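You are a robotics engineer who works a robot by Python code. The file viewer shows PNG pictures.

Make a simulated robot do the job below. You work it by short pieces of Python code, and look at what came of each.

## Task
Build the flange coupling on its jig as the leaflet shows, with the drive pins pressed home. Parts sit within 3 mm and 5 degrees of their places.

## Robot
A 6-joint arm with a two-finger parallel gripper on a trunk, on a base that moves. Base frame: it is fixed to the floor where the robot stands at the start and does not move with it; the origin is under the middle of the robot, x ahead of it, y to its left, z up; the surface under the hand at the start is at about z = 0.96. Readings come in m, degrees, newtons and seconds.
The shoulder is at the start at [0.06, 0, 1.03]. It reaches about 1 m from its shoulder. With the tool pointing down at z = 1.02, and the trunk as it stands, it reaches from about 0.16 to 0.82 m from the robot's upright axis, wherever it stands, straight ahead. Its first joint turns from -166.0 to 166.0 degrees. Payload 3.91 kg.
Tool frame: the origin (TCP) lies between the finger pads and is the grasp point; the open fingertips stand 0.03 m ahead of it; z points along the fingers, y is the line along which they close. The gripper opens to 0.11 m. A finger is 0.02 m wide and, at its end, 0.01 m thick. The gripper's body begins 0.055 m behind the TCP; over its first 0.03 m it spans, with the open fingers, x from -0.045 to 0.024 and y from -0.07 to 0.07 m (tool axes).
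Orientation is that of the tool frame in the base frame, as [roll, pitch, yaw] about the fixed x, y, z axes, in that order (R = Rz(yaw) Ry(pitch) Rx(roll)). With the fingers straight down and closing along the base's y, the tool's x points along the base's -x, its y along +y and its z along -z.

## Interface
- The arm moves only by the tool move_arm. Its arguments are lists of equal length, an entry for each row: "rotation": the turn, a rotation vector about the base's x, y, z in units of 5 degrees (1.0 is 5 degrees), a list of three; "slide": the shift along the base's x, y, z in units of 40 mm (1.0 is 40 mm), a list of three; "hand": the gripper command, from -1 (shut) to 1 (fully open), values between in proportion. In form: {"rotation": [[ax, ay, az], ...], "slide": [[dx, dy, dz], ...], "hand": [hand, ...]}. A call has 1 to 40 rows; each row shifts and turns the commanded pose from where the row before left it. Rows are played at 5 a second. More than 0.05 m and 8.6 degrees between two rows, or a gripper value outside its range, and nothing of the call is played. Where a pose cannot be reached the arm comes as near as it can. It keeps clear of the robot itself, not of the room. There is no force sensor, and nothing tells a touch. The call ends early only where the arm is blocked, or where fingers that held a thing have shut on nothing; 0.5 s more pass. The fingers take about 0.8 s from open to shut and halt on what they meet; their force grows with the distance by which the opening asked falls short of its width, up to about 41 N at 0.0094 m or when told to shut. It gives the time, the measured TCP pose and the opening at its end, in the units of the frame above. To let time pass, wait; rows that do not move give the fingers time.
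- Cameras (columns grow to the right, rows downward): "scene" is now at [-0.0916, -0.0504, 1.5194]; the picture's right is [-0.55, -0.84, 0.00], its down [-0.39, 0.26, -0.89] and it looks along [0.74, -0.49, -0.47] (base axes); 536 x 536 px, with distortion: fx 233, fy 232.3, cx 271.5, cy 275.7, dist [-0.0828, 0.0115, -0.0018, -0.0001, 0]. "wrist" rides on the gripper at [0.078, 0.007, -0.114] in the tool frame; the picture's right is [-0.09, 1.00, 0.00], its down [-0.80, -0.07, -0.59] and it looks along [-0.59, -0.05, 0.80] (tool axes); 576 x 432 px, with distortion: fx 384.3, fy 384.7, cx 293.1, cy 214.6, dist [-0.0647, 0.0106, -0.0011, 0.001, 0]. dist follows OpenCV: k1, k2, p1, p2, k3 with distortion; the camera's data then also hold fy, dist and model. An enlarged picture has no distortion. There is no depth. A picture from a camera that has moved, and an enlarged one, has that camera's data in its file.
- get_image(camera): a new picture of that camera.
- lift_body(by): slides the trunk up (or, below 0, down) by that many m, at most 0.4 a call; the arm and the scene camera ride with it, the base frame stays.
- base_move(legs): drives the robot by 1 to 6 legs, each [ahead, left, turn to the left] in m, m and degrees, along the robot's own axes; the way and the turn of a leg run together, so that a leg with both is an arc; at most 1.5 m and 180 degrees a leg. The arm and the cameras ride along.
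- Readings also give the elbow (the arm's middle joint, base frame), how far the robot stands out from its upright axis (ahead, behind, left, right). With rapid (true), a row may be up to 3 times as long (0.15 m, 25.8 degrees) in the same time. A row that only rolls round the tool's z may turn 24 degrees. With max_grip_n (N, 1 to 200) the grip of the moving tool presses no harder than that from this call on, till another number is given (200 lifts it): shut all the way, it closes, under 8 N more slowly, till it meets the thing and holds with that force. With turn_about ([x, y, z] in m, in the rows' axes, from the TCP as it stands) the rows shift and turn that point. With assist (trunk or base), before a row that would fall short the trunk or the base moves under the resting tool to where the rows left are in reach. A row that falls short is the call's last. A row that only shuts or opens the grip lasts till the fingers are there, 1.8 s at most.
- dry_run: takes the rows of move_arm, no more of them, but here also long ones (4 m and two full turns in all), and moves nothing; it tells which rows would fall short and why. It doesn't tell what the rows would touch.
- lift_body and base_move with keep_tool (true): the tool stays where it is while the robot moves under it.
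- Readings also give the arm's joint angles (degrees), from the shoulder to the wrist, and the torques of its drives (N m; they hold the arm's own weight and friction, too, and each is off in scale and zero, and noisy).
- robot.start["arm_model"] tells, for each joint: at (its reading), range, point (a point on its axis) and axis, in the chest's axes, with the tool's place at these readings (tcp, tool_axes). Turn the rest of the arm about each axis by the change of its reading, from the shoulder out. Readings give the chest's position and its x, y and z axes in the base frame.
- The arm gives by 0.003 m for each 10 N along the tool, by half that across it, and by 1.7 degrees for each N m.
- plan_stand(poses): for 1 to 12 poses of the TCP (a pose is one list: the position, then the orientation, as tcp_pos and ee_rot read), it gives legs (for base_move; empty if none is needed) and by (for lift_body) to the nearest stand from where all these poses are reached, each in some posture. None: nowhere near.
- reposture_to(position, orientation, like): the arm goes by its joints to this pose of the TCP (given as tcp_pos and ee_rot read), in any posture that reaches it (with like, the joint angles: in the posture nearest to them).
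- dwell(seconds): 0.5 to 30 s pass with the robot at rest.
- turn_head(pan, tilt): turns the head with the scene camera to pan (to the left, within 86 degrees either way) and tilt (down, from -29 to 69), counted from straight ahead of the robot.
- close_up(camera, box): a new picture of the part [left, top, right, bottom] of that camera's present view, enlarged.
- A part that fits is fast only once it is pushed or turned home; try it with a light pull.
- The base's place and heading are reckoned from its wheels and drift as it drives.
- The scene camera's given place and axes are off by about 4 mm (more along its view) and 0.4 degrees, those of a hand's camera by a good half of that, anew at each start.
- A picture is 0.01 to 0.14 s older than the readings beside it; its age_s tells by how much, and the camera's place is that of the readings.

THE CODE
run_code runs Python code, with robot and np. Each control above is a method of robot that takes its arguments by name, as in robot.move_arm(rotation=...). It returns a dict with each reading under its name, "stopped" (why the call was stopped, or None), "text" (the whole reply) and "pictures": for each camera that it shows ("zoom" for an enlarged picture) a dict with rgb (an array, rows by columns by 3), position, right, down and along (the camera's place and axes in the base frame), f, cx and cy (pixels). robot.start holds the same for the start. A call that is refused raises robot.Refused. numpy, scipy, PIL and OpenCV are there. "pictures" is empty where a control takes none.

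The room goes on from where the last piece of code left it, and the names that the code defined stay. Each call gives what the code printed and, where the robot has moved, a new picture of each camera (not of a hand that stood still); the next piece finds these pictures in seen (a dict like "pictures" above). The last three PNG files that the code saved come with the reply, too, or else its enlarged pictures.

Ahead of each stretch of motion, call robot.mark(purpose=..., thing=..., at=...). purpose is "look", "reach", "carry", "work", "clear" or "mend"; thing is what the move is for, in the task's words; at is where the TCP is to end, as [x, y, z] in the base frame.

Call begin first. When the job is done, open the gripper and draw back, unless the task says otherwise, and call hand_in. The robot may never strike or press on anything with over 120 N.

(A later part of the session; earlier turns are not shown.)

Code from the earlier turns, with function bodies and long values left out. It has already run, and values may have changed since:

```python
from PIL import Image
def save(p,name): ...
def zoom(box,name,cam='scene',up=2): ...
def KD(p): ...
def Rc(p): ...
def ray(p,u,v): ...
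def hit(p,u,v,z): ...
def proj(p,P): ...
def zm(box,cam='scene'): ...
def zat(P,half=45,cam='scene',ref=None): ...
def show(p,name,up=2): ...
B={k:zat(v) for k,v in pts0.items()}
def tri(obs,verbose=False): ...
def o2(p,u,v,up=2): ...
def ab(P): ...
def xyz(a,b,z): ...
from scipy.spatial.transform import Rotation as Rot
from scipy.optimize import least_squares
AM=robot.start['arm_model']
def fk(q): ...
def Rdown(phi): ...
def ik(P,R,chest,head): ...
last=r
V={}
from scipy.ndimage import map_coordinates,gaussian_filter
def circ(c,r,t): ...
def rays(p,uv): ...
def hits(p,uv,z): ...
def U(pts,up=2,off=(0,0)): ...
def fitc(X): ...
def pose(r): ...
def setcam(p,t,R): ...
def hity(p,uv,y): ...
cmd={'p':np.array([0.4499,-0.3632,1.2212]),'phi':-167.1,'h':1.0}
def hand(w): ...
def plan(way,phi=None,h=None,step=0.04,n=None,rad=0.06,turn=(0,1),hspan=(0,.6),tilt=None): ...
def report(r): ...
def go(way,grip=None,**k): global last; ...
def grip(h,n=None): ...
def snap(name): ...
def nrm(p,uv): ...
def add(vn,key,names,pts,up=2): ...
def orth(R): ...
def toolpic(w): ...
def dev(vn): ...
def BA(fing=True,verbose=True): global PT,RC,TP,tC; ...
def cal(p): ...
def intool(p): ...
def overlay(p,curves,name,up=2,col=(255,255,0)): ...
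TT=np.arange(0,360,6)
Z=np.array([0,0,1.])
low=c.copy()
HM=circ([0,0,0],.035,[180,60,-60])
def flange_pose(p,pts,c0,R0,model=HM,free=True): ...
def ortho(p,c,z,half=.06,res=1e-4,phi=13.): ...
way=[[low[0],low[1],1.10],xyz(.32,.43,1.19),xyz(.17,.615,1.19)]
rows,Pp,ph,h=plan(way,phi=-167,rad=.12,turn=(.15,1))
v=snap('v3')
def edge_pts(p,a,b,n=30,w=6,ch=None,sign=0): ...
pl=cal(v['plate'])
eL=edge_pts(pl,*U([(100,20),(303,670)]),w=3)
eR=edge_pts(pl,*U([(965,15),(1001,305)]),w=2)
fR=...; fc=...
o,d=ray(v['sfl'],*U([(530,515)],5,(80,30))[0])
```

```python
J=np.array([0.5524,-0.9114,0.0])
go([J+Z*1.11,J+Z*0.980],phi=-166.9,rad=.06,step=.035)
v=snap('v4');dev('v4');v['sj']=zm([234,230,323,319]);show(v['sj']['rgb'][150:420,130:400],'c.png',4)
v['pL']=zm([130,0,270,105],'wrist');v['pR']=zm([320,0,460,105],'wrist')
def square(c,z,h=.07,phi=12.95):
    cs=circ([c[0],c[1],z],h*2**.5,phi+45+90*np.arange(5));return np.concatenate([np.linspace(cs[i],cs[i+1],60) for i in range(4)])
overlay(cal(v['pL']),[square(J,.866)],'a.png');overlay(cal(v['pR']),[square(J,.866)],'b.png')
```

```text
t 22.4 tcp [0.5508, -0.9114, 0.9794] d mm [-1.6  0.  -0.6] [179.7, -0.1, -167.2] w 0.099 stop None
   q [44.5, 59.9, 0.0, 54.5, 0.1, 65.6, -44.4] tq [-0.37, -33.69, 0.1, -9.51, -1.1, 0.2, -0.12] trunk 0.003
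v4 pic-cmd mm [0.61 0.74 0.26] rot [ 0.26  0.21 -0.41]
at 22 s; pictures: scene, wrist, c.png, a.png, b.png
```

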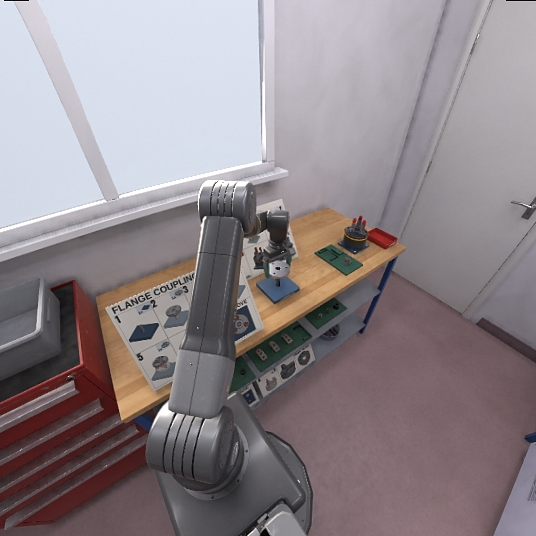

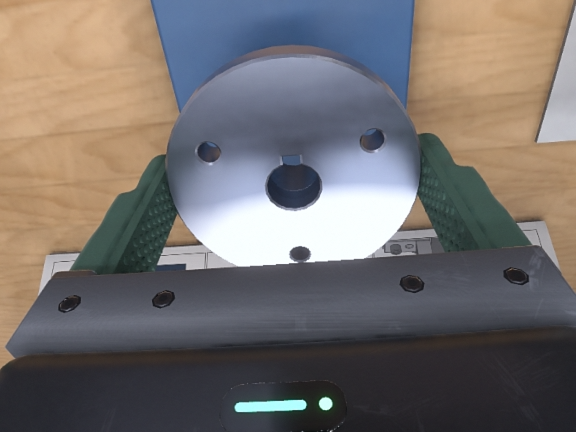

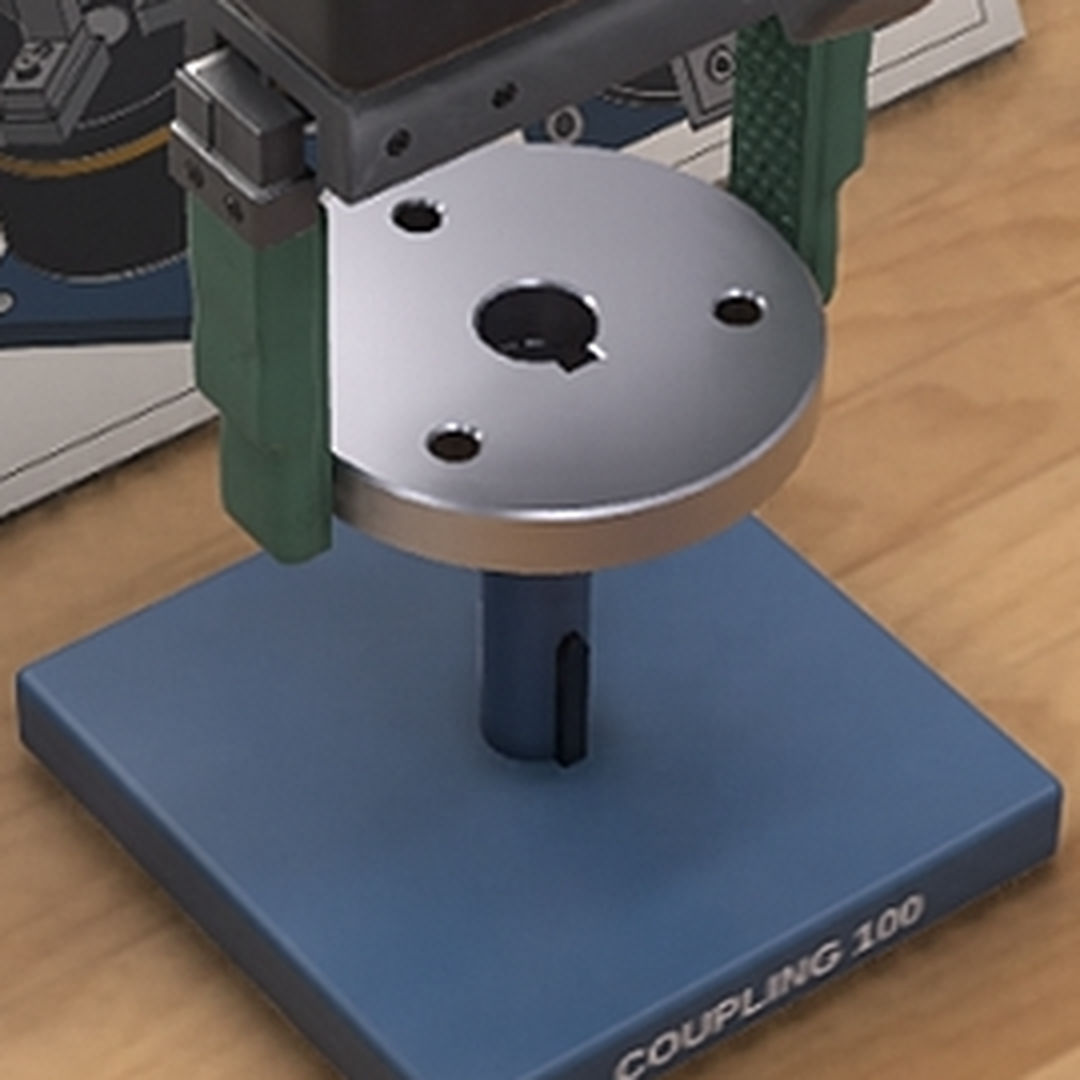

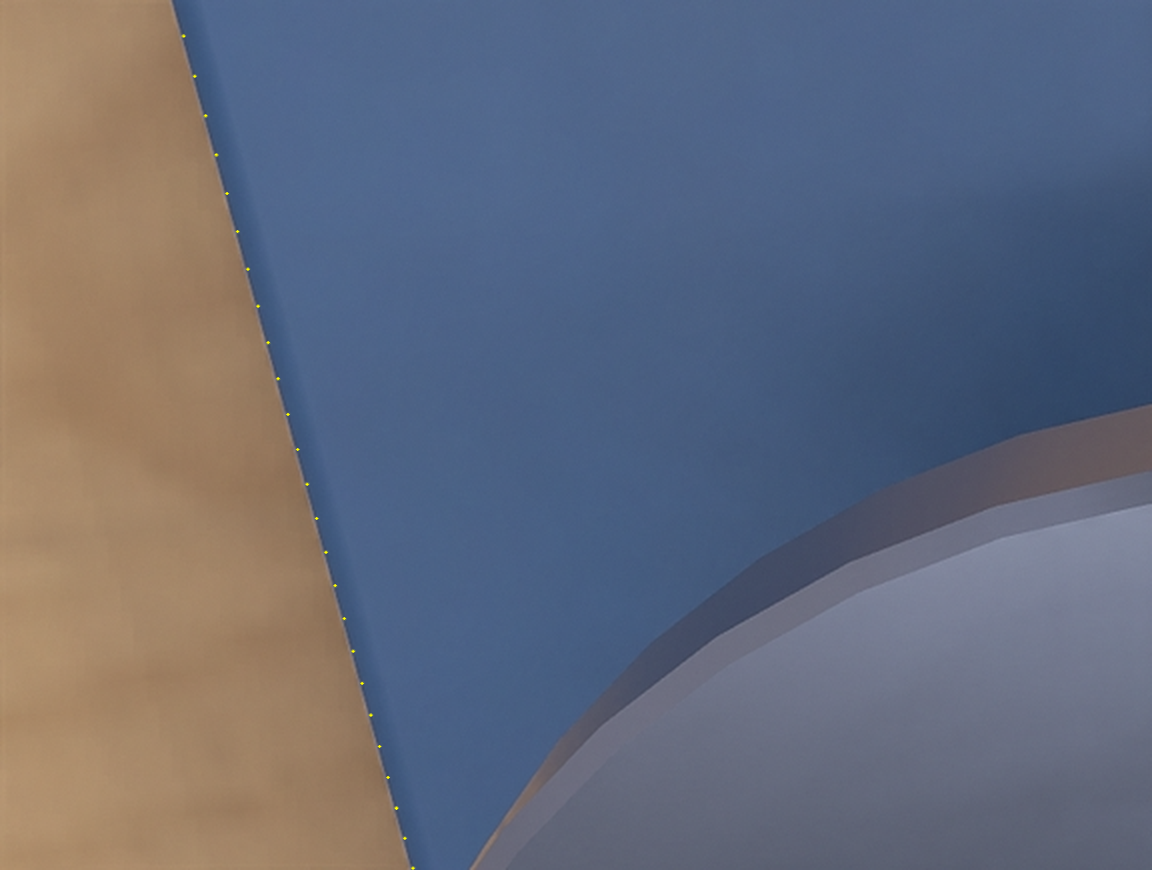

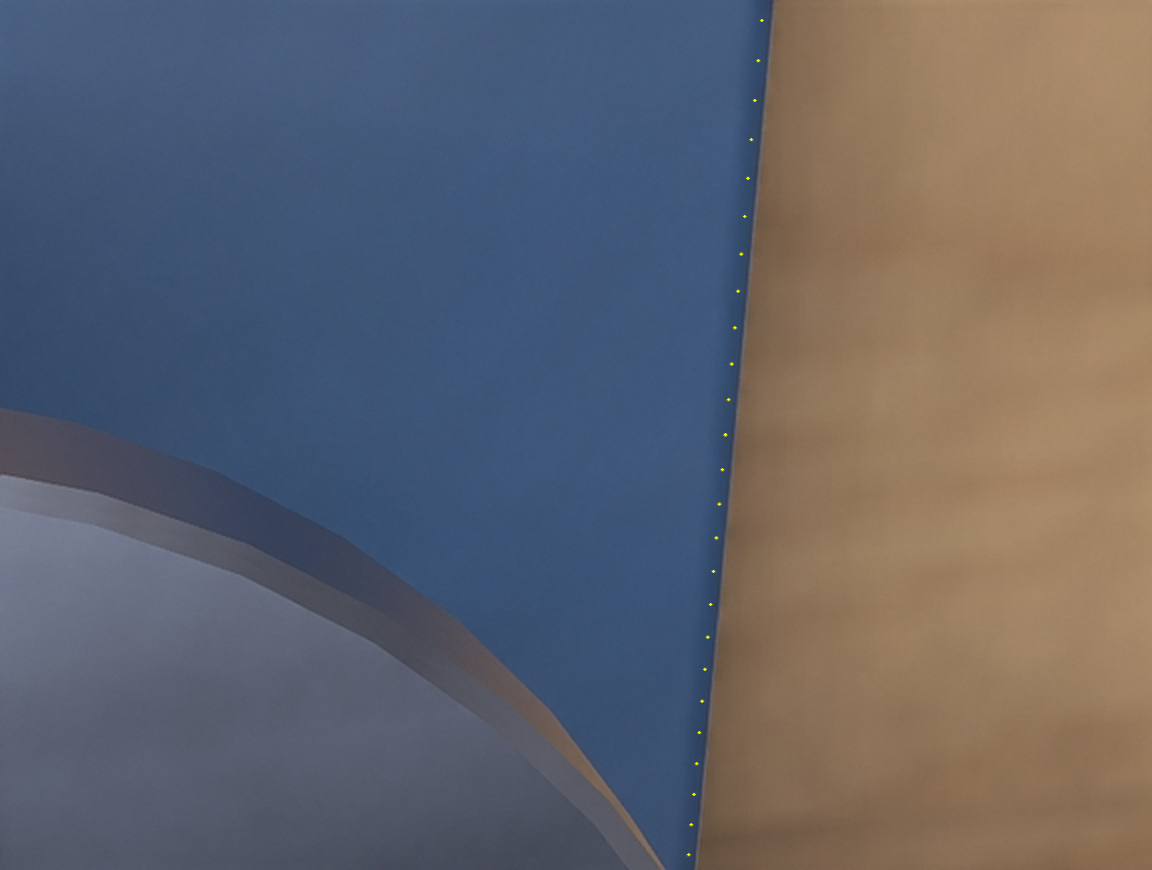

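```python
go([J+[0,-.0001,0.941]],phi=-166.7,step=.006,tilt=(-.25,-.2))
v=snap('v5');dev('v5');v['sj']=zm([234,230,323,319]);show(v['sj']['rgb'][170:440,130:400],'c.png',4)
v['low']=zm([130,30,470,285],'wrist');show(v['low'],'a.png')
```

```text
t 24.5 tcp [0.5515, -0.9112, 0.9383] d mm [-0.9  0.3 -2.7] [-179.9, -0.3, -166.7] w 0.099 stop None
   q [44.4, 63.2, 0.0, 55.3, -0.4, 61.6, -44.5] tq [-1.58, -33.73, 0.1, -10.45, -0.98, -1.05, 0.01] trunk 0.003
v5 pic-cmd mm [-0.3   0.18 -1.33] rot [-0.21  0.37 -0.1 ]
at 25 s; pictures: scene, wrist, c.png, a.png
```

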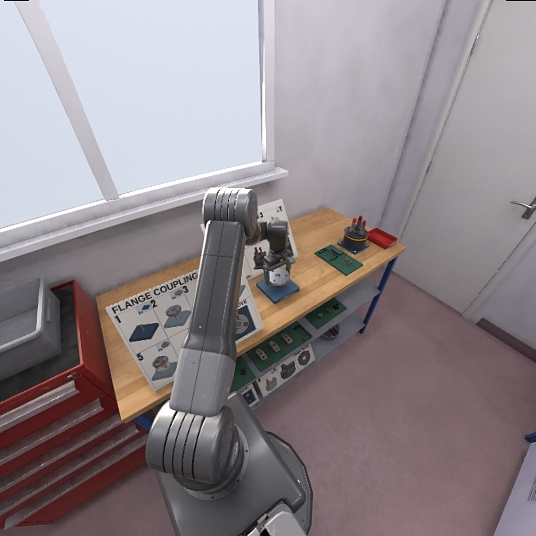

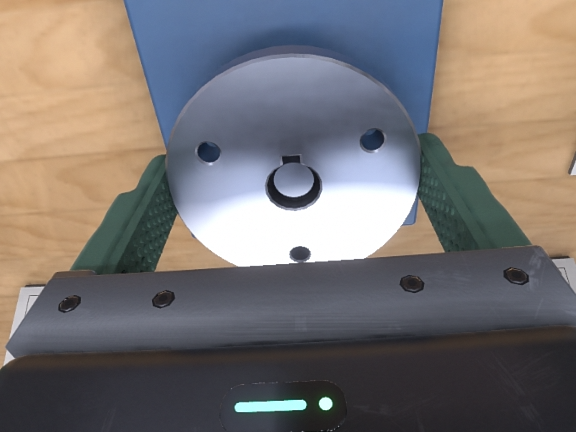

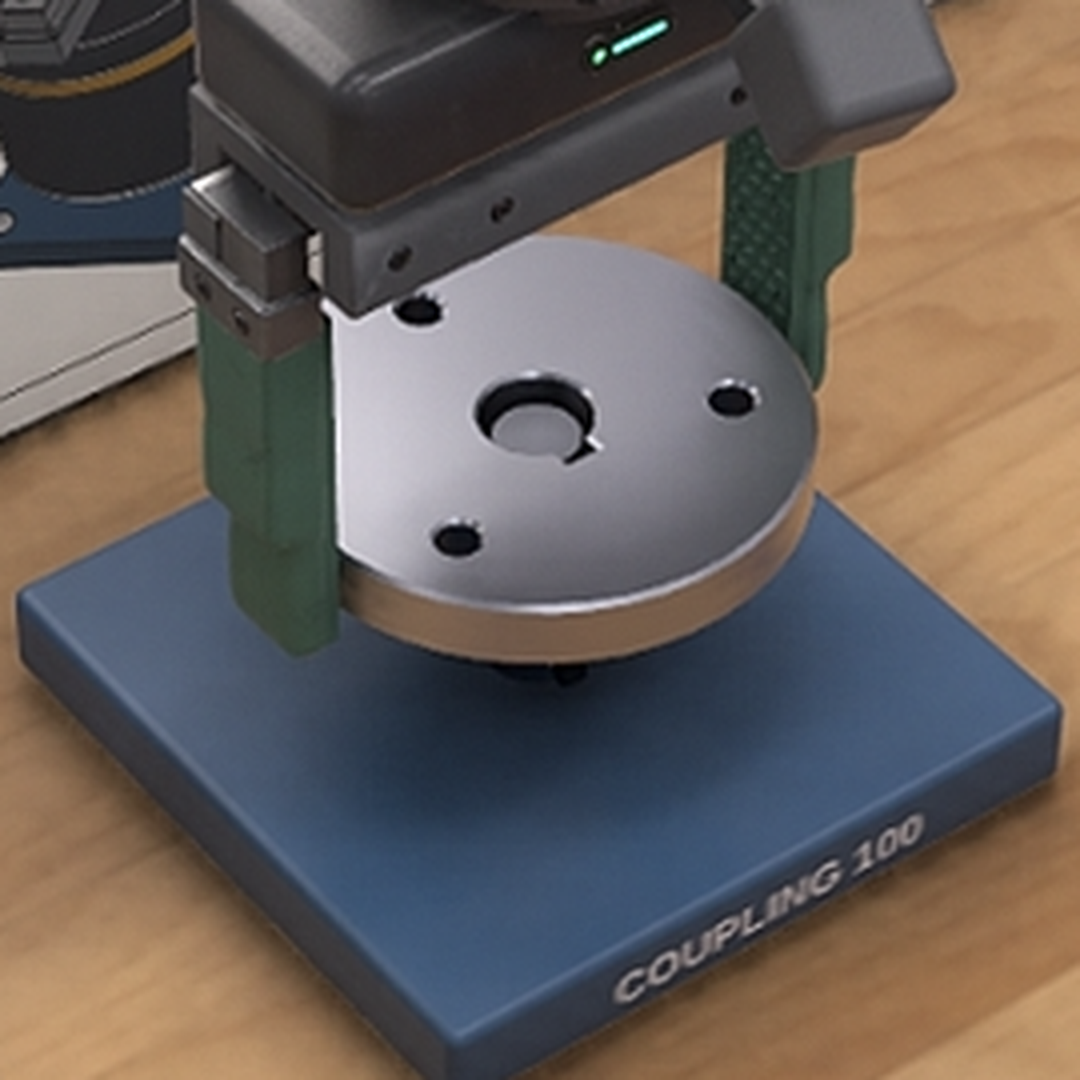

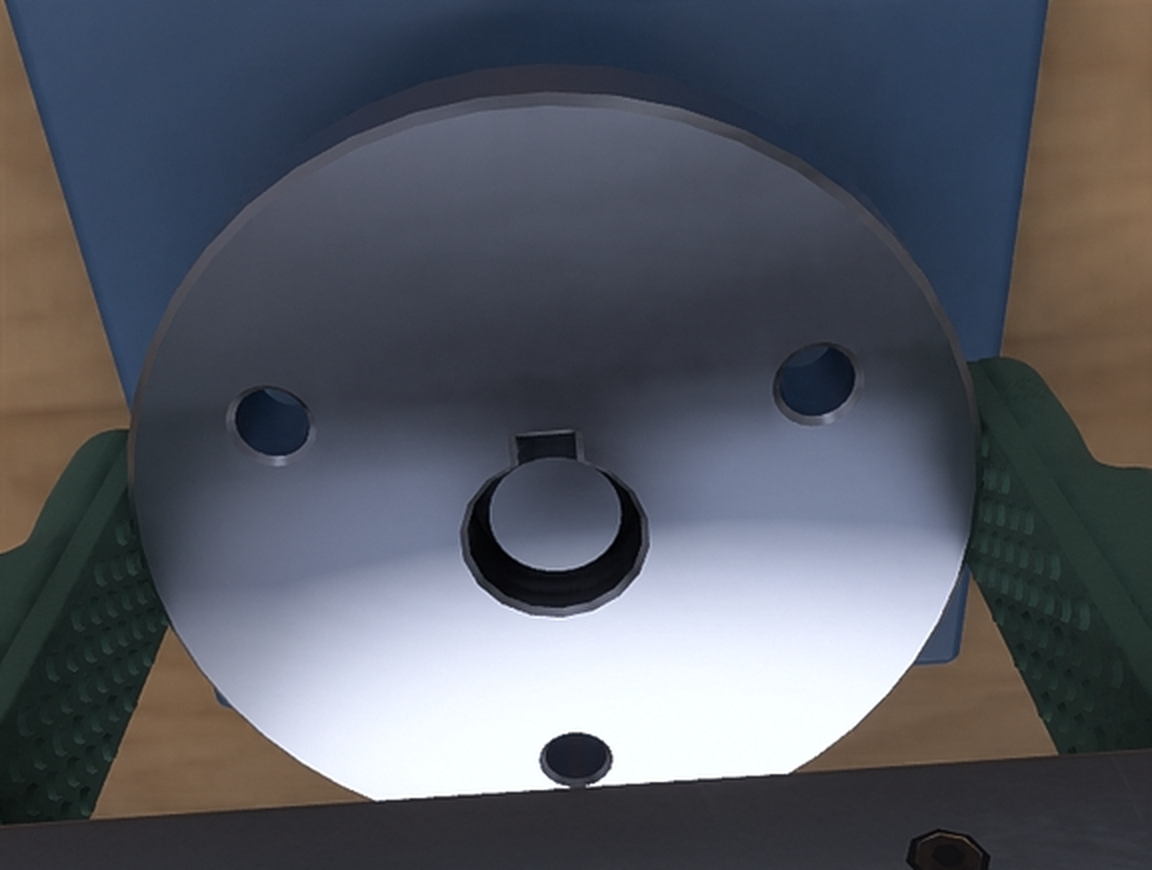

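```python
go([J+[0,-.0001,0.9135]],step=.006)
v=snap('v6');dev('v6');v['sj']=zm([234,230,323,319]);show(v['sj']['rgb'][170:440,130:400],'c.png',4)
v['low']=zm([130,30,470,285],'wrist');show(v['low'],'a.png')
```

```text
t 25.9 tcp [0.5505, -0.9102, 0.9208] d mm [-1.9  1.3  7.3] [-179.9, -0.2, -166.7] w 0.099 stop None
   q [44.4, 64.9, 0.0, 55.3, -0.3, 59.8, -44.6] tq [-2.14, -23.06, 0.32, -3.68, 0.07, 0.03, 0.07] trunk 0.003
v6 pic-cmd mm [-0.64  0.8   6.52] rot [-0.19  0.18 -0.03]
at 26 s; pictures: scene, wrist, c.png, a.png
```

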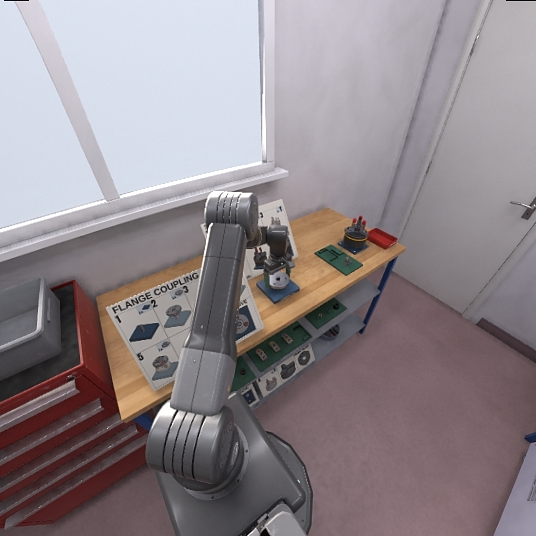

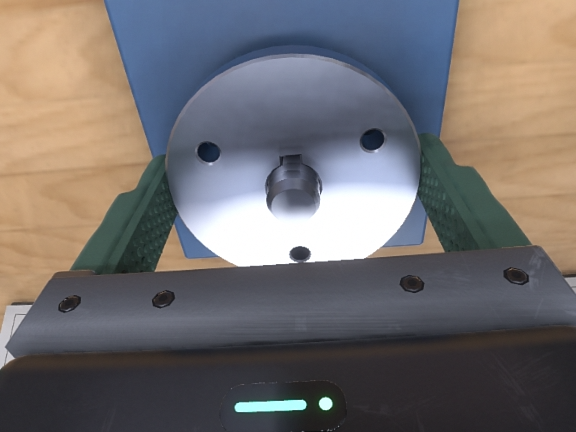

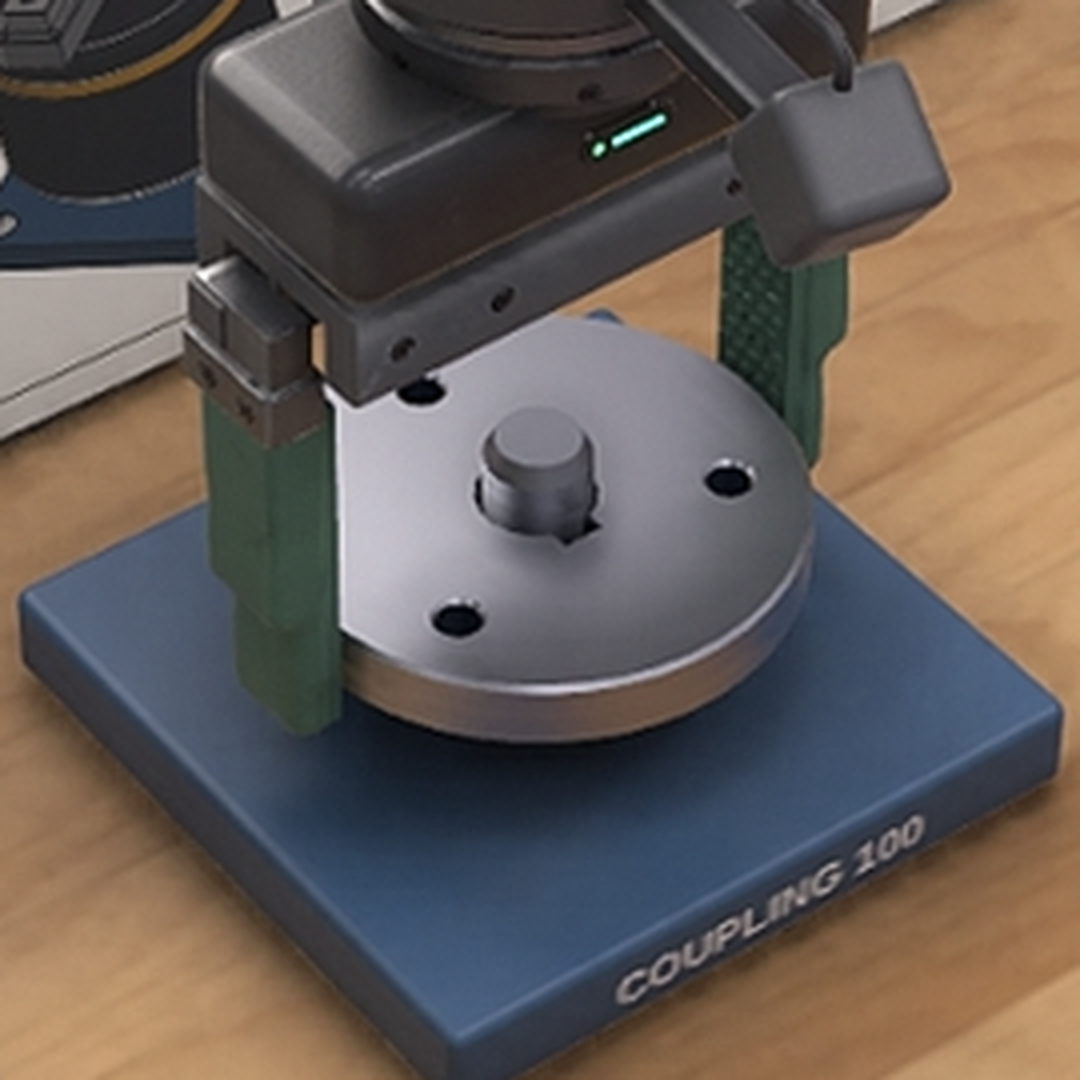

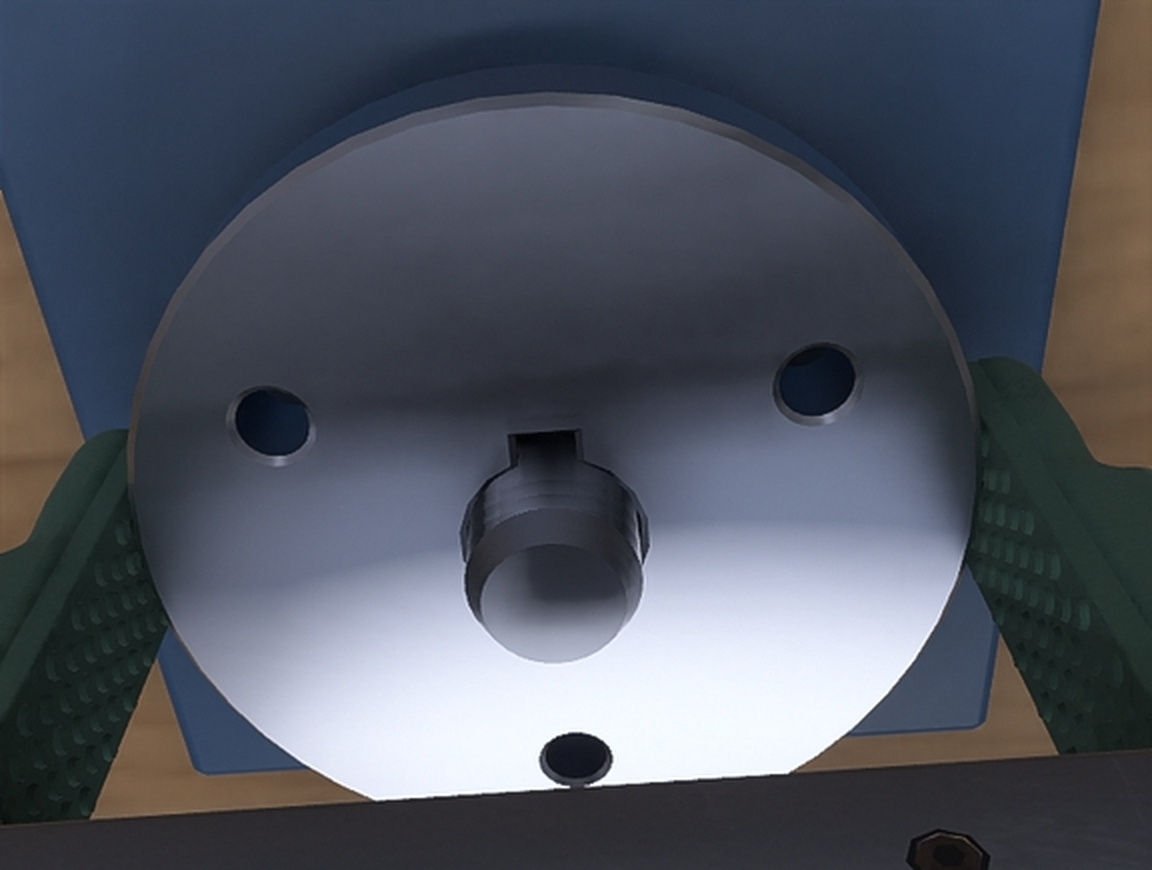

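```python
pl=cal(v['low'])
fc,fR=flange_pose(pl,[(576,759),(270,425.5),(818,383.5)],cmd['p']-Z*.012,Rot.from_euler('z',-167,degrees=True).as_matrix())
eL=edge_pts(pl,*U([(8,210),(78,425)]),w=3); eR=edge_pts(pl,*U([(1098,15),(1045,355)]),w=3)
for z in(.864,.866,.868):
    Lp=hits(pl,eL,z);Rp=hits(pl,eR,z);nn=np.array([-np.sin(np.radians(13)),np.cos(np.radians(13)),0]);print(z,(Rp.mean(0)-Lp.mean(0))@nn)
print('mat corner',tri([(cal(V['v0']['w']),348.3,227.2),(cal(V['v1']['w']),253.5,240)],True))
o,d=ray(pl,*U([(554,604)])[0]);s=((fc-o)[:2]@d[:2])/(d[:2]@d[:2]);print('shaft top',o+s*d)
p1=PT['p1'];p2=PT['p2']
overlay(cal(V['v1']['pins']),[circ(p-Z*dz,r,TT) for p in(p1,p2) for dz,r in[(0,.0035),(.003,.005),(.022,.007),(.024,.007)]],'a.png')
im=np.array(Image.fromarray(B['jig']['rgb'][245:305,70:130]).resize((720,720),Image.LANCZOS));show(im,'b.png',1)
show(zm([208,262,253,307]),'c.png',1)
```

```text
centre mm [ 551.93 -910.79  907.62] rot [0.02 0.01 0.23] res 0.0
0.864 0.14211447154086712
0.866 0.14045232314293665
0.868 0.13879017474500652
  miss mm [np.float64(0.43), np.float64(0.43)]
mat corner [ 0.7314 -0.2347  0.8567]
shaft top [ 0.5519 -0.9108  0.921 ]
at 26 s; pictures: a.png, b.png, c.png
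```

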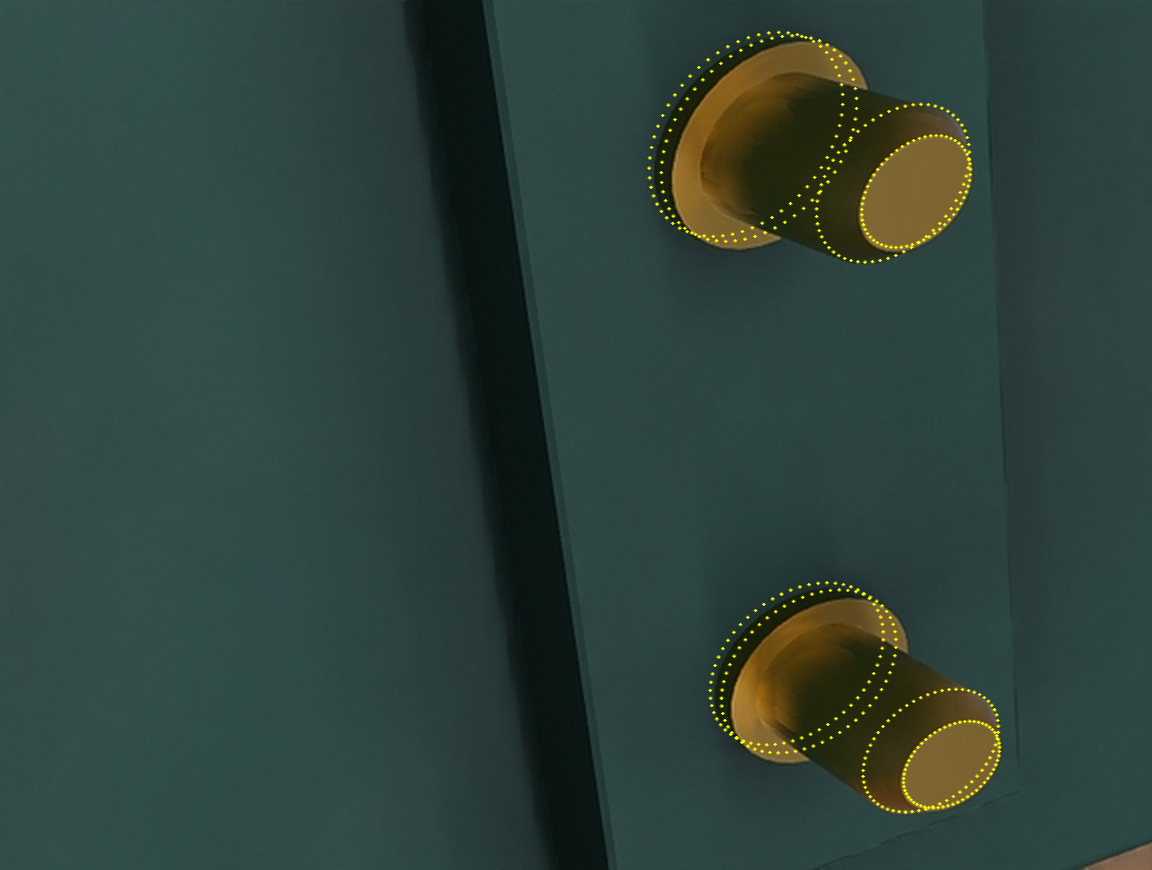

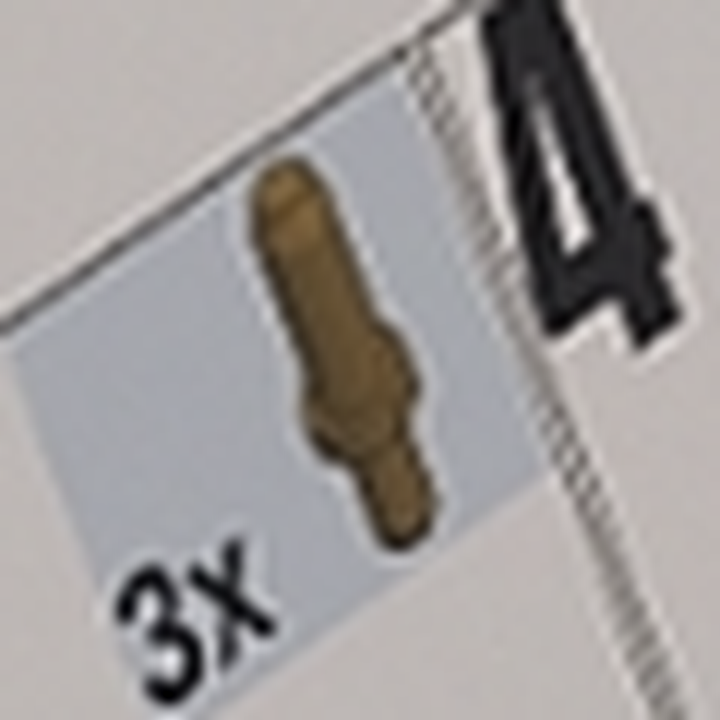

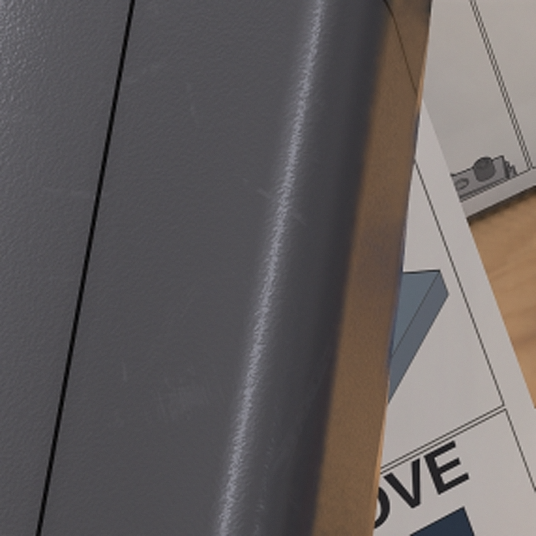

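```python
FC=np.array([0.5521,-0.9111,0.9077]);FY=-166.8
def grid(a0,z0,a1,z1,b0,b1): return np.array([xyz(a0+(a1-a0)*s,b,z0+(z1-z0)*s) for s in np.linspace(0,1,25) for b in np.linspace(b0,b1,35)])
OB=np.r_[grid(.033,.85,.188,1.11,.12,.547),grid(.295,.85,.45,1.11,.515,.94),grid(.215,.85,.14,1.03,.2,.47)]
CH=np.array([-0.0305,-0.5245,1.1225]);RZ=Rot.from_euler('z',12.93,degrees=True).as_matrix()
def clear(Pp,ph,w=.04,load=.012):
    bx=[([-.047,-.073,-.11],[.03,.073,-.055]),([-.012,-w/2-.022,-.075],[.012,w/2+.022,.03]),([0,-.02,-.16],[.115,.035,-.1]),([-.045,-.045,-.25],[.045,.045,-.1]),([-load,-load,0],[load,load,.05])]
    hd=[];ar=[]
    for p,f in zip(Pp,ph):
        L=(OB-p)@Rdown(f);hd.append(min(np.linalg.norm(np.maximum(0,np.maximum(np.array(lo)-L,L-np.array(hi))),axis=1).min() for lo,hi in bx))
        q,c,pts=ik(p,Rdown(f),CH,12.93);ax=RZ@fk(q)[3][3][0]@np.array(AM['axis'][4]);e=pts[4]+ax*((pts[5]-pts[4])@ax)
        ar.append(np.linalg.norm(np.linspace(pts[4],e,20)[:,None]-OB[None],axis=2).min())
    print('rows',len(Pp)-1,'hand gap',round(min(hd),3),'at',np.argmin(hd),'forearm axis gap',round(min(ar),3),'at',np.argmin(ar));return min(hd),min(ar)
def XY(p,z): return np.array([p[0],p[1],z])
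def to_mat(P,z): return [XY(cmd['p'],1.0),xyz(.31,.60,1.02),xyz(max(.31,ab(P)[0]),ab(P)[1]+.1,1.02),XY(P,1.01),XY(P,z)]
def to_jig(P,z):
    a,b,_=ab(cmd['p']);return [XY(cmd['p'],1.01),xyz(max(.31,a-.03),b+.1,1.02),xyz(.31,.60,1.03),XY(P,1.03),XY(P,z)]
clear([XY(PT['p1'],.905),XY(PT['p3'],.905),xyz(.289,.294,.89)],[-77]*3)
robot.mark(purpose='clear',thing='lower flange',at=XY(FC,1.0).tolist())
go([cmd['p']+Z*.005],h=1,n=1)
way=to_mat(PT['p1'],.945);kw=dict(phi=-77,h=hand(.036),turn=(.07,.4),hspan=(.1,.45),rad=.05)
rows,Pp,ph,h=plan(way,**kw);g=clear(Pp,ph,w=.06)
if g[0]>.02 and g[1]>.065 and last['grip_width']>.108:
    robot.mark(purpose='reach',thing='drive pin',at=XY(PT['p1'],.905).tolist())
    go(way,**kw);v=snap('v7');dev('v7');v['pin']=zat(PT['p1']-Z*.01,60,'wrist');show(v['pin'],'a.png')
```

```text
rows 2 hand gap 0.034 at 2 forearm axis gap 0.067 at 2
t 26.8 tcp [0.5504, -0.9099, 0.9184] d mm [-2.   1.6 -0.1] [-179.8, 0.0, -166.8] w 0.1098 stop None
   q [44.5, 64.7, 0.0, 55.9, -0.2, 59.0, -44.8] tq [-1.21, -32.09, 0.06, -7.79, -1.05, -0.12, -0.01] trunk 0.003
rows 40 hand gap 0.014 at 16 forearm axis gap 0.092 at 0
at 27 s; pictures: scene, wrist
```

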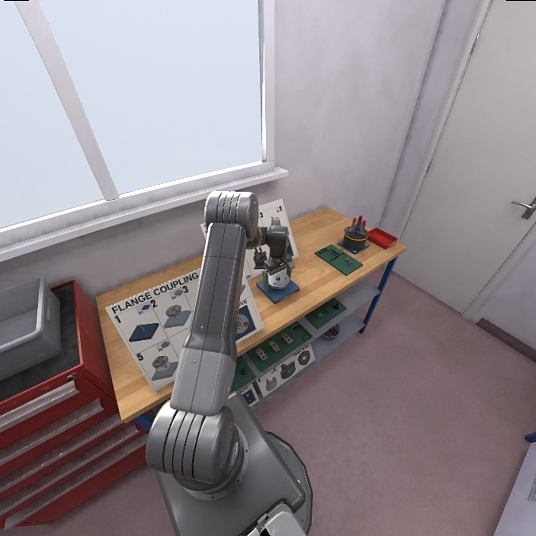

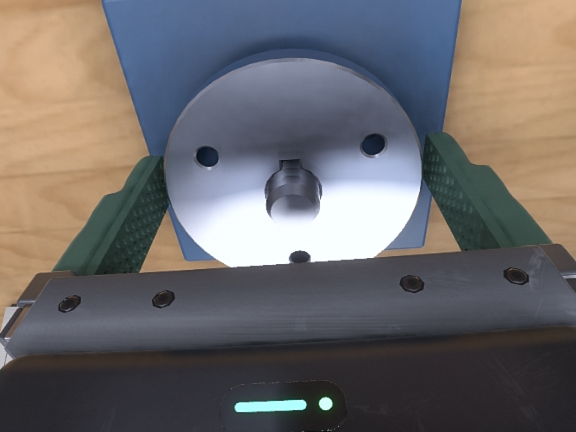

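```python
def plan(way,phi=None,h=None,step=0.042,n=None,rad=0.06,turn=(0,1),hspan=(0,.6),tilt=None,slow=0):
    pts=[cmd['p']]+[np.array(w,float) for w in way];path=[pts[0]]
    for i in range(1,len(pts)-1):
        a,b,c=pts[i-1:i+2];la,lc=np.linalg.norm(a-b),np.linalg.norm(c-b)
        s=b+(a-b)/la*min(rad,la/2);e=b+(c-b)/lc*min(rad,lc/2)
        path+=[(1-t)**2*s+2*t*(1-t)*b+t*t*e for t in np.linspace(0,1,15)]
    path=np.array(path+[pts[-1]]);L=np.r_[0,np.cumsum(np.linalg.norm(np.diff(path,axis=0),axis=1)+1e-12)]
    phi=cmd['phi'] if phi is None else phi;h=cmd['h'] if h is None else h;dphi=phi-cmd['phi']
    fph=lambda s:dphi*np.clip((s-turn[0])/(turn[1]-turn[0]),0,1)
    g=np.linspace(0,1,1001);dm=np.maximum(L[-1]/1000/step*np.where(g[1:]*L[-1]<slow,2,1),np.abs(np.diff(fph(g)))/8.0)+1e-9;M=np.r_[0,np.cumsum(dm)]
    for N in ([n] if n else range(2,41)):
        t=(np.arange(N)+.5);vv=np.minimum(1,np.minimum(t,N-t)/min(4,.25*N));m=np.r_[0,np.cumsum(vv)/vv.sum()]*M[-1]
        if np.diff(m).max()<=1:break
    s=np.interp(m,M,g);Pp=np.stack([np.interp(s*L[-1],L,path[:,k]) for k in range(3)],1);ph=fph(s)
    hs=cmd['h']+(h-cmd['h'])*np.clip((s[1:]-hspan[0])/(hspan[1]-hspan[0]),0,1)
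    rot=np.c_[np.zeros((N,2)),np.diff(ph)/5]
    if tilt is not None: rot[:,:2]+=np.array(tilt)/5/N
    return dict(rotation=rot.tolist(),slide=(np.diff(Pp,axis=0)/.04).tolist(),hand=np.clip(hs,-1,1).tolist()),Pp,cmd['phi']+ph,h
def to_mat(P,z): return [XY(cmd['p'],1.01),xyz(.32,.67,1.04),xyz(max(.32,ab(P)[0]-.03),ab(P)[1]+.1,1.04),XY(P,1.02),XY(P,z)]
def to_jig(P,z):
    a,b,_=ab(cmd['p']);return [XY(cmd['p'],1.02),xyz(max(.315,a-.05),b+.1,1.04),xyz(.315,.66,1.04),XY(P,1.04),XY(P,z)]
way=to_mat(PT['p1'],.945);kw=dict(phi=-77,h=hand(.036),turn=(.05,.36),hspan=(.09,.3),rad=.06,tilt=(.2,.15))
rows,Pp,ph,h=plan(way,**kw);g=clear(Pp,ph,w=.06)
if g[0]>.025 and g[1]>.065:
    robot.mark(purpose='reach',thing='drive pin',at=XY(PT['p1'],.905).tolist())
    go(way,**kw);v=snap('v7');dev('v7');v['pin']=zat(PT['p1']-Z*.01,60,'wrist');show(v['pin'],'a.png')
    v['sj']=zm([234,230,323,319]);show(zm([0,130,260,390]),'b.png')
```

```text
rows 29 hand gap 0.015 at 14 forearm axis gap 0.092 at 0
at 27 s; pictures: none, as the robot has not moved
```

```python
for i in range(10,19): print(i,ab(Pp[i]),round(ph[i]),end=' ');clear(Pp[i:i+1],ph[i:i+1],w=.04)
for a in(.28,.3,.32):
    for z in(1.0,1.04,1.08,1.12): print(a,z,end=' ');clear([xyz(a,.55,z)],[-77],w=.04)
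```

```text
10 [0.2858 0.6769 1.0331] -111 rows 0 hand gap 0.051 at 0 forearm axis gap 0.155 at 0
11 [0.3028 0.6628 1.0365] -103 rows 0 hand gap 0.037 at 0 forearm axis gap 0.159 at 0
12 [0.3142 0.6437 1.0388] -95 rows 0 hand gap 0.028 at 0 forearm axis gap 0.163 at 0
13 [0.3193 0.6219 1.0399] -88 rows 0 hand gap 0.024 at 0 forearm axis gap 0.166 at 0
14 [0.32   0.5995 1.04  ] -80 rows 0 hand gap 0.024 at 0 forearm axis gap 0.167 at 0
15 [0.32   0.5643 1.04  ] -77 rows 0 hand gap 0.025 at 0 forearm axis gap 0.169 at 0
16 [0.32   0.5227 1.04  ] -77 rows 0 hand gap 0.025 at 0 forearm axis gap 0.178 at 0
17 [0.32   0.4812 1.04  ] -77 rows 0 hand gap 0.033 at 0 forearm axis gap 0.183 at 0
18 [0.32   0.4397 1.04  ] -77 rows 0 hand gap 0.059 at 0 forearm axis gap 0.184 at 0
0.28 1.0 rows 0 hand gap 0.019 at 0 forearm axis gap 0.141 at 0
0.28 1.04 rows 0 hand gap 0.019 at 0 forearm axis gap 0.172 at 0
0.28 1.08 rows 0 hand gap 0.031 at 0 forearm axis gap 0.205 at 0
0.28 1.12 rows 0 hand gap 0.05 at 0 forearm axis gap 0.237 at 0
0.3 1.0 rows 0 hand gap 0.021 at 0 forearm axis gap 0.147 at 0
0.3 1.04 rows 0 hand gap 0.039 at 0 forearm axis gap 0.177 at 0
0.3 1.08 rows 0 hand gap 0.046 at 0 forearm axis gap 0.207 at 0
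0.3 1.12 rows 0 hand gap 0.07 at 0 forearm axis gap 0.237 at 0
0.32 1.0 rows 0 hand gap 0.004 at 0 forearm axis gap 0.141 at 0
0.32 1.04 rows 0 hand gap 0.025 at 0 forearm axis gap 0.171 at 0
0.32 1.08 rows 0 hand gap 0.045 at 0 forearm axis gap 0.204 at 0
0.32 1.12 rows 0 hand gap 0.065 at 0 forearm axis gap 0.236 at 0
at 27 s; pictures: none, as the robot has not moved
```

```python
def to_mat(P,z):
    a,b,_=ab(P);return [XY(cmd['p'],1.04),xyz(.295,.64,1.12),xyz(max(.305,a-.05),min(b+.15,.48),1.10),XY(P,1.06),XY(P,z)]
def to_jig(P,z):
    a,b,_=ab(cmd['p']);return [XY(cmd['p'],1.06),xyz(max(.305,a-.07),min(b+.15,.48),1.11),xyz(.295,.63,1.13),XY(P,1.07),XY(P,z)]
way=to_mat(PT['p1'],.945);kw=dict(phi=-77,h=hand(.036),turn=(.045,.45),hspan=(.08,.28),rad=.06,tilt=(.2,.15),slow=.03)
rows,Pp,ph,h=plan(way,**kw);g=clear(Pp,ph,w=.04)
if g[0]>.025 and g[1]>.065:
    robot.mark(purpose='reach',thing='drive pin',at=XY(PT['p1'],.905).tolist())
    go(way,**kw);v=snap('v7');dev('v7');v['pin']=zat(PT['p1']-Z*.01,60,'wrist');show(v['pin'],'a.png')
    v['sj']=zm([234,230,323,319]);show(zm([0,130,260,390]),'b.png')
```

```text
rows 29 hand gap 0.026 at 25 forearm axis gap 0.092 at 0
t 33.6 tcp [0.5354, -0.3178, 0.9429] d mm [-1.7  2.7 -2.1] [-179.9, 0.2, -77.2] w 0.0359 stop None
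   q [-14.6, 51.6, 0.0, 80.4, 0.1, 47.8, -75.3] tq [-1.07, -25.92, -0.26, -6.26, -0.71, 0.09, -0.03] trunk 0.003
v7 pic-cmd mm [ 1.17  2.89 -1.14] rot [ 0.05 -0.03 -0.32]
at 34 s; pictures: scene, wrist, a.png, b.png
```

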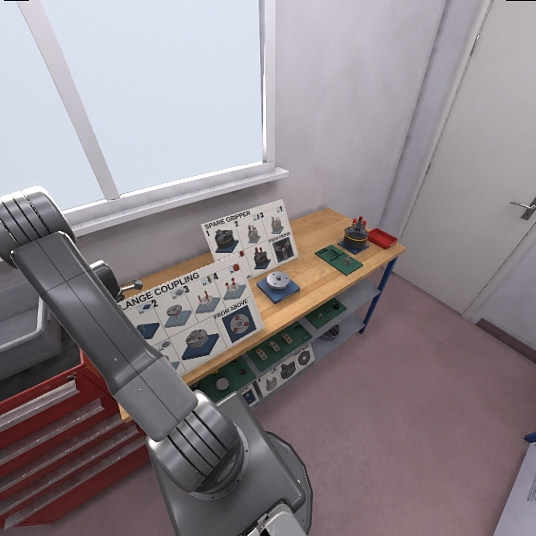

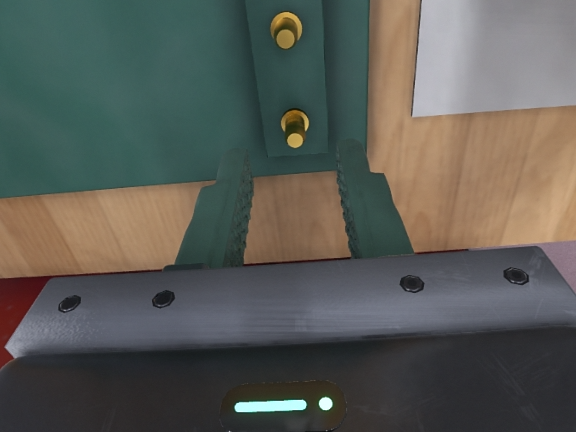

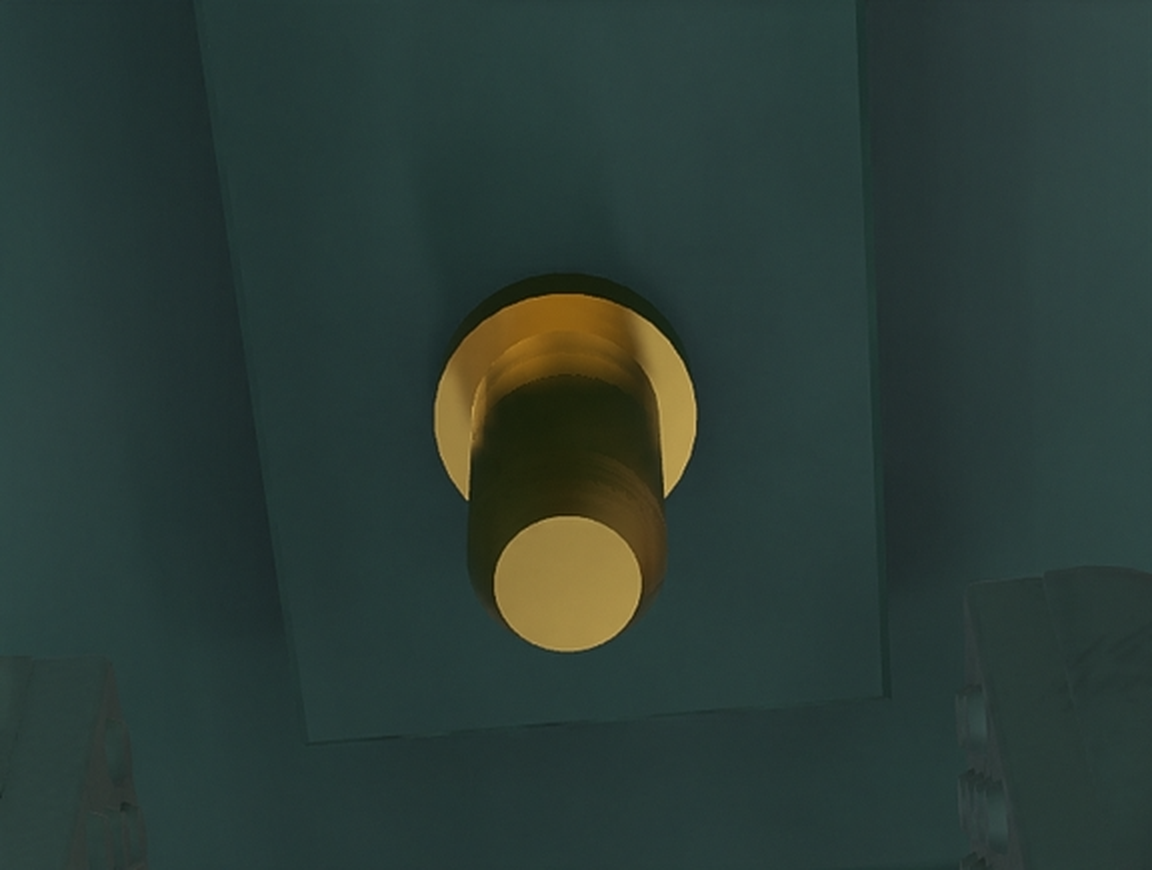

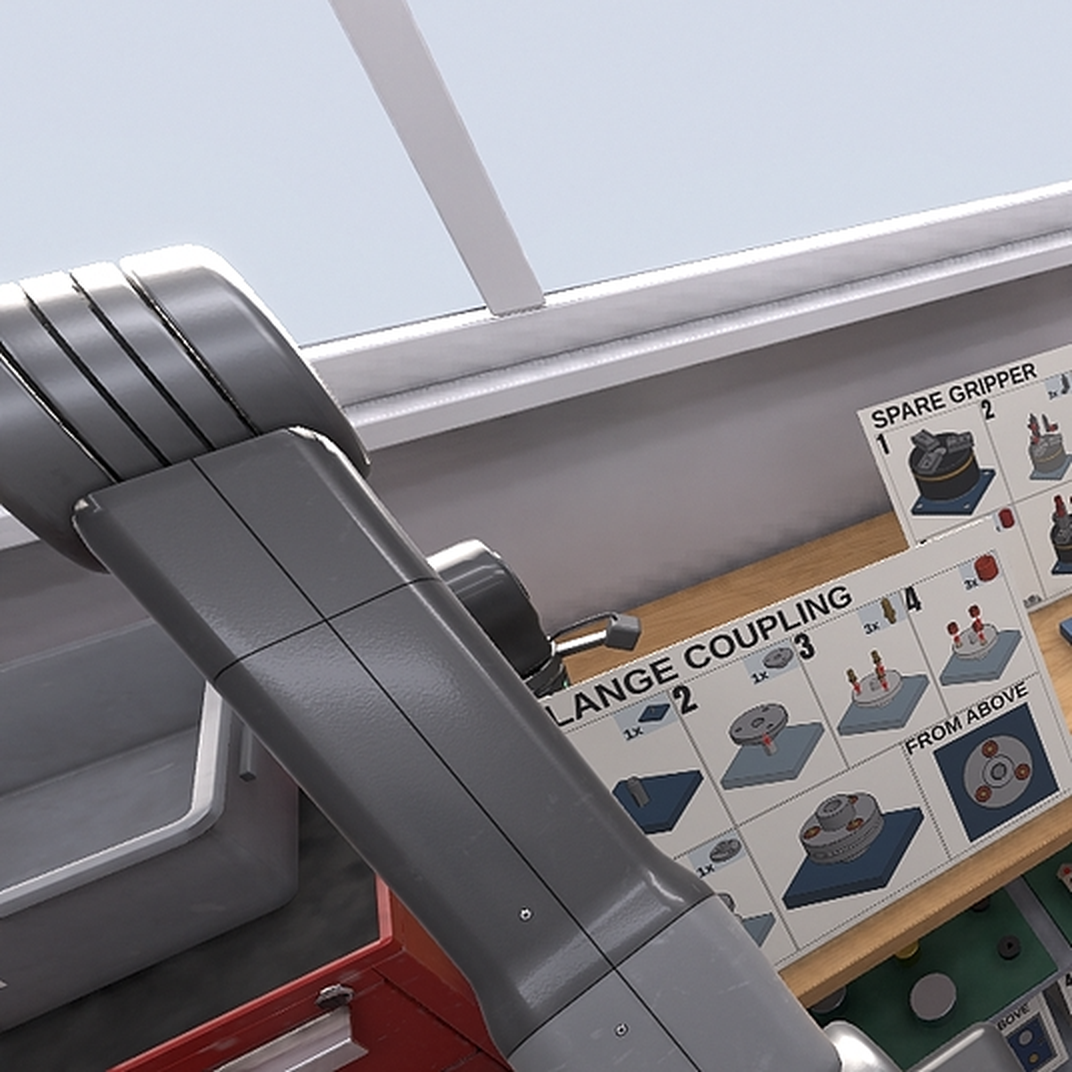

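```python
def rel(p):
    t,R=toolpic(p);return setcam(p,R@tC,R@RC)   # world axes, origin at the TCP
def snapedges(p,P3,T3,w):
    im=p['rgb'].astype(float);uv=proj(p,P3);t=proj(p,P3+T3*1e-5)-uv;t/=np.linalg.norm(t,axis=1)[:,None];nn=np.c_[-t[:,1],t[:,0]];s=np.arange(-w-2,w+2.01,.1)
    pr=np.stack([np.mean([map_coordinates(im[...,k],np.moveaxis((uv+j*t)[:,None]+s[None,:,None]*nn[:,None],-1,0)[::-1],order=1,mode='nearest') for j in(-1,0,1)],0) for k in range(3)],-1)
    g=np.linalg.norm(gaussian_filter(pr,(0,7,0),order=(0,1,0)),axis=2)*(np.abs(s)<=w);return uv+nn*s[g.argmax(1)][:,None],nn
def arc(c,r,t0=0,t1=360,dt=5):
    t=np.arange(t0,t1,dt);return circ(c,r,t),circ([0,0,0],1,t+90)
def line(a,b,n=15): return np.linspace(a,b,n),np.tile((np.array(b)-a)/np.linalg.norm(np.array(b)-a),(n,1))
def fitmodel(p,model,q0,ws=(10,5,2.5,1.5),name=None,prior=None):
    q=np.array(q0,float);cat=lambda q:[np.concatenate(x) for x in zip(*model(q))]
    for w in ws:
        P3,T3=cat(q);e,nn=snapedges(p,P3,T3,w)
        f=lambda q:np.r_[((proj(p,cat(q)[0])-e)*nn).sum(1),prior(q) if prior else []]
        s=least_squares(f,q,loss='cauchy',f_scale=max(.3,w/6),diff_step=None);q=s.x
    print('fit',np.round(q,2),'med res px',round(np.median(np.abs(s.fun)),2))
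    if name: overlay(p,[cat(q)[0]],name)
    return q
v['pins']=zm([180,0,404,168],'wrist');p=rel(v['pins'])
c1=hits(rel(v['pin']),U([(567.5,584)]),-.0503)[0]*1e3;c2=hits(rel(v['w']),[(285.5,39)],-.0503)[0]*1e3
def m(q):
    c=q[:3]*1e-3;out=[]
    for k in(0,1):
        ck=c+k*circ([0,0,0],.045,q[3]);out+=[arc(ck,q[4]*1e-3),arc(ck-Z*q[6]*1e-3,q[5]*1e-3,-77-110,-77+110)]
    return out
q=fitmodel(p,m,[*c1,np.degrees(np.arctan2(*(c2-c1)[1::-1])),3.6,7,20],ws=(5,2.5,1.5),name='a.png')
```

```text
fit [ -0.52  -1.51 -50.73 -77.05   3.63   7.03  20.06] med res px 0.01
at 34 s; pictures: a.png
```

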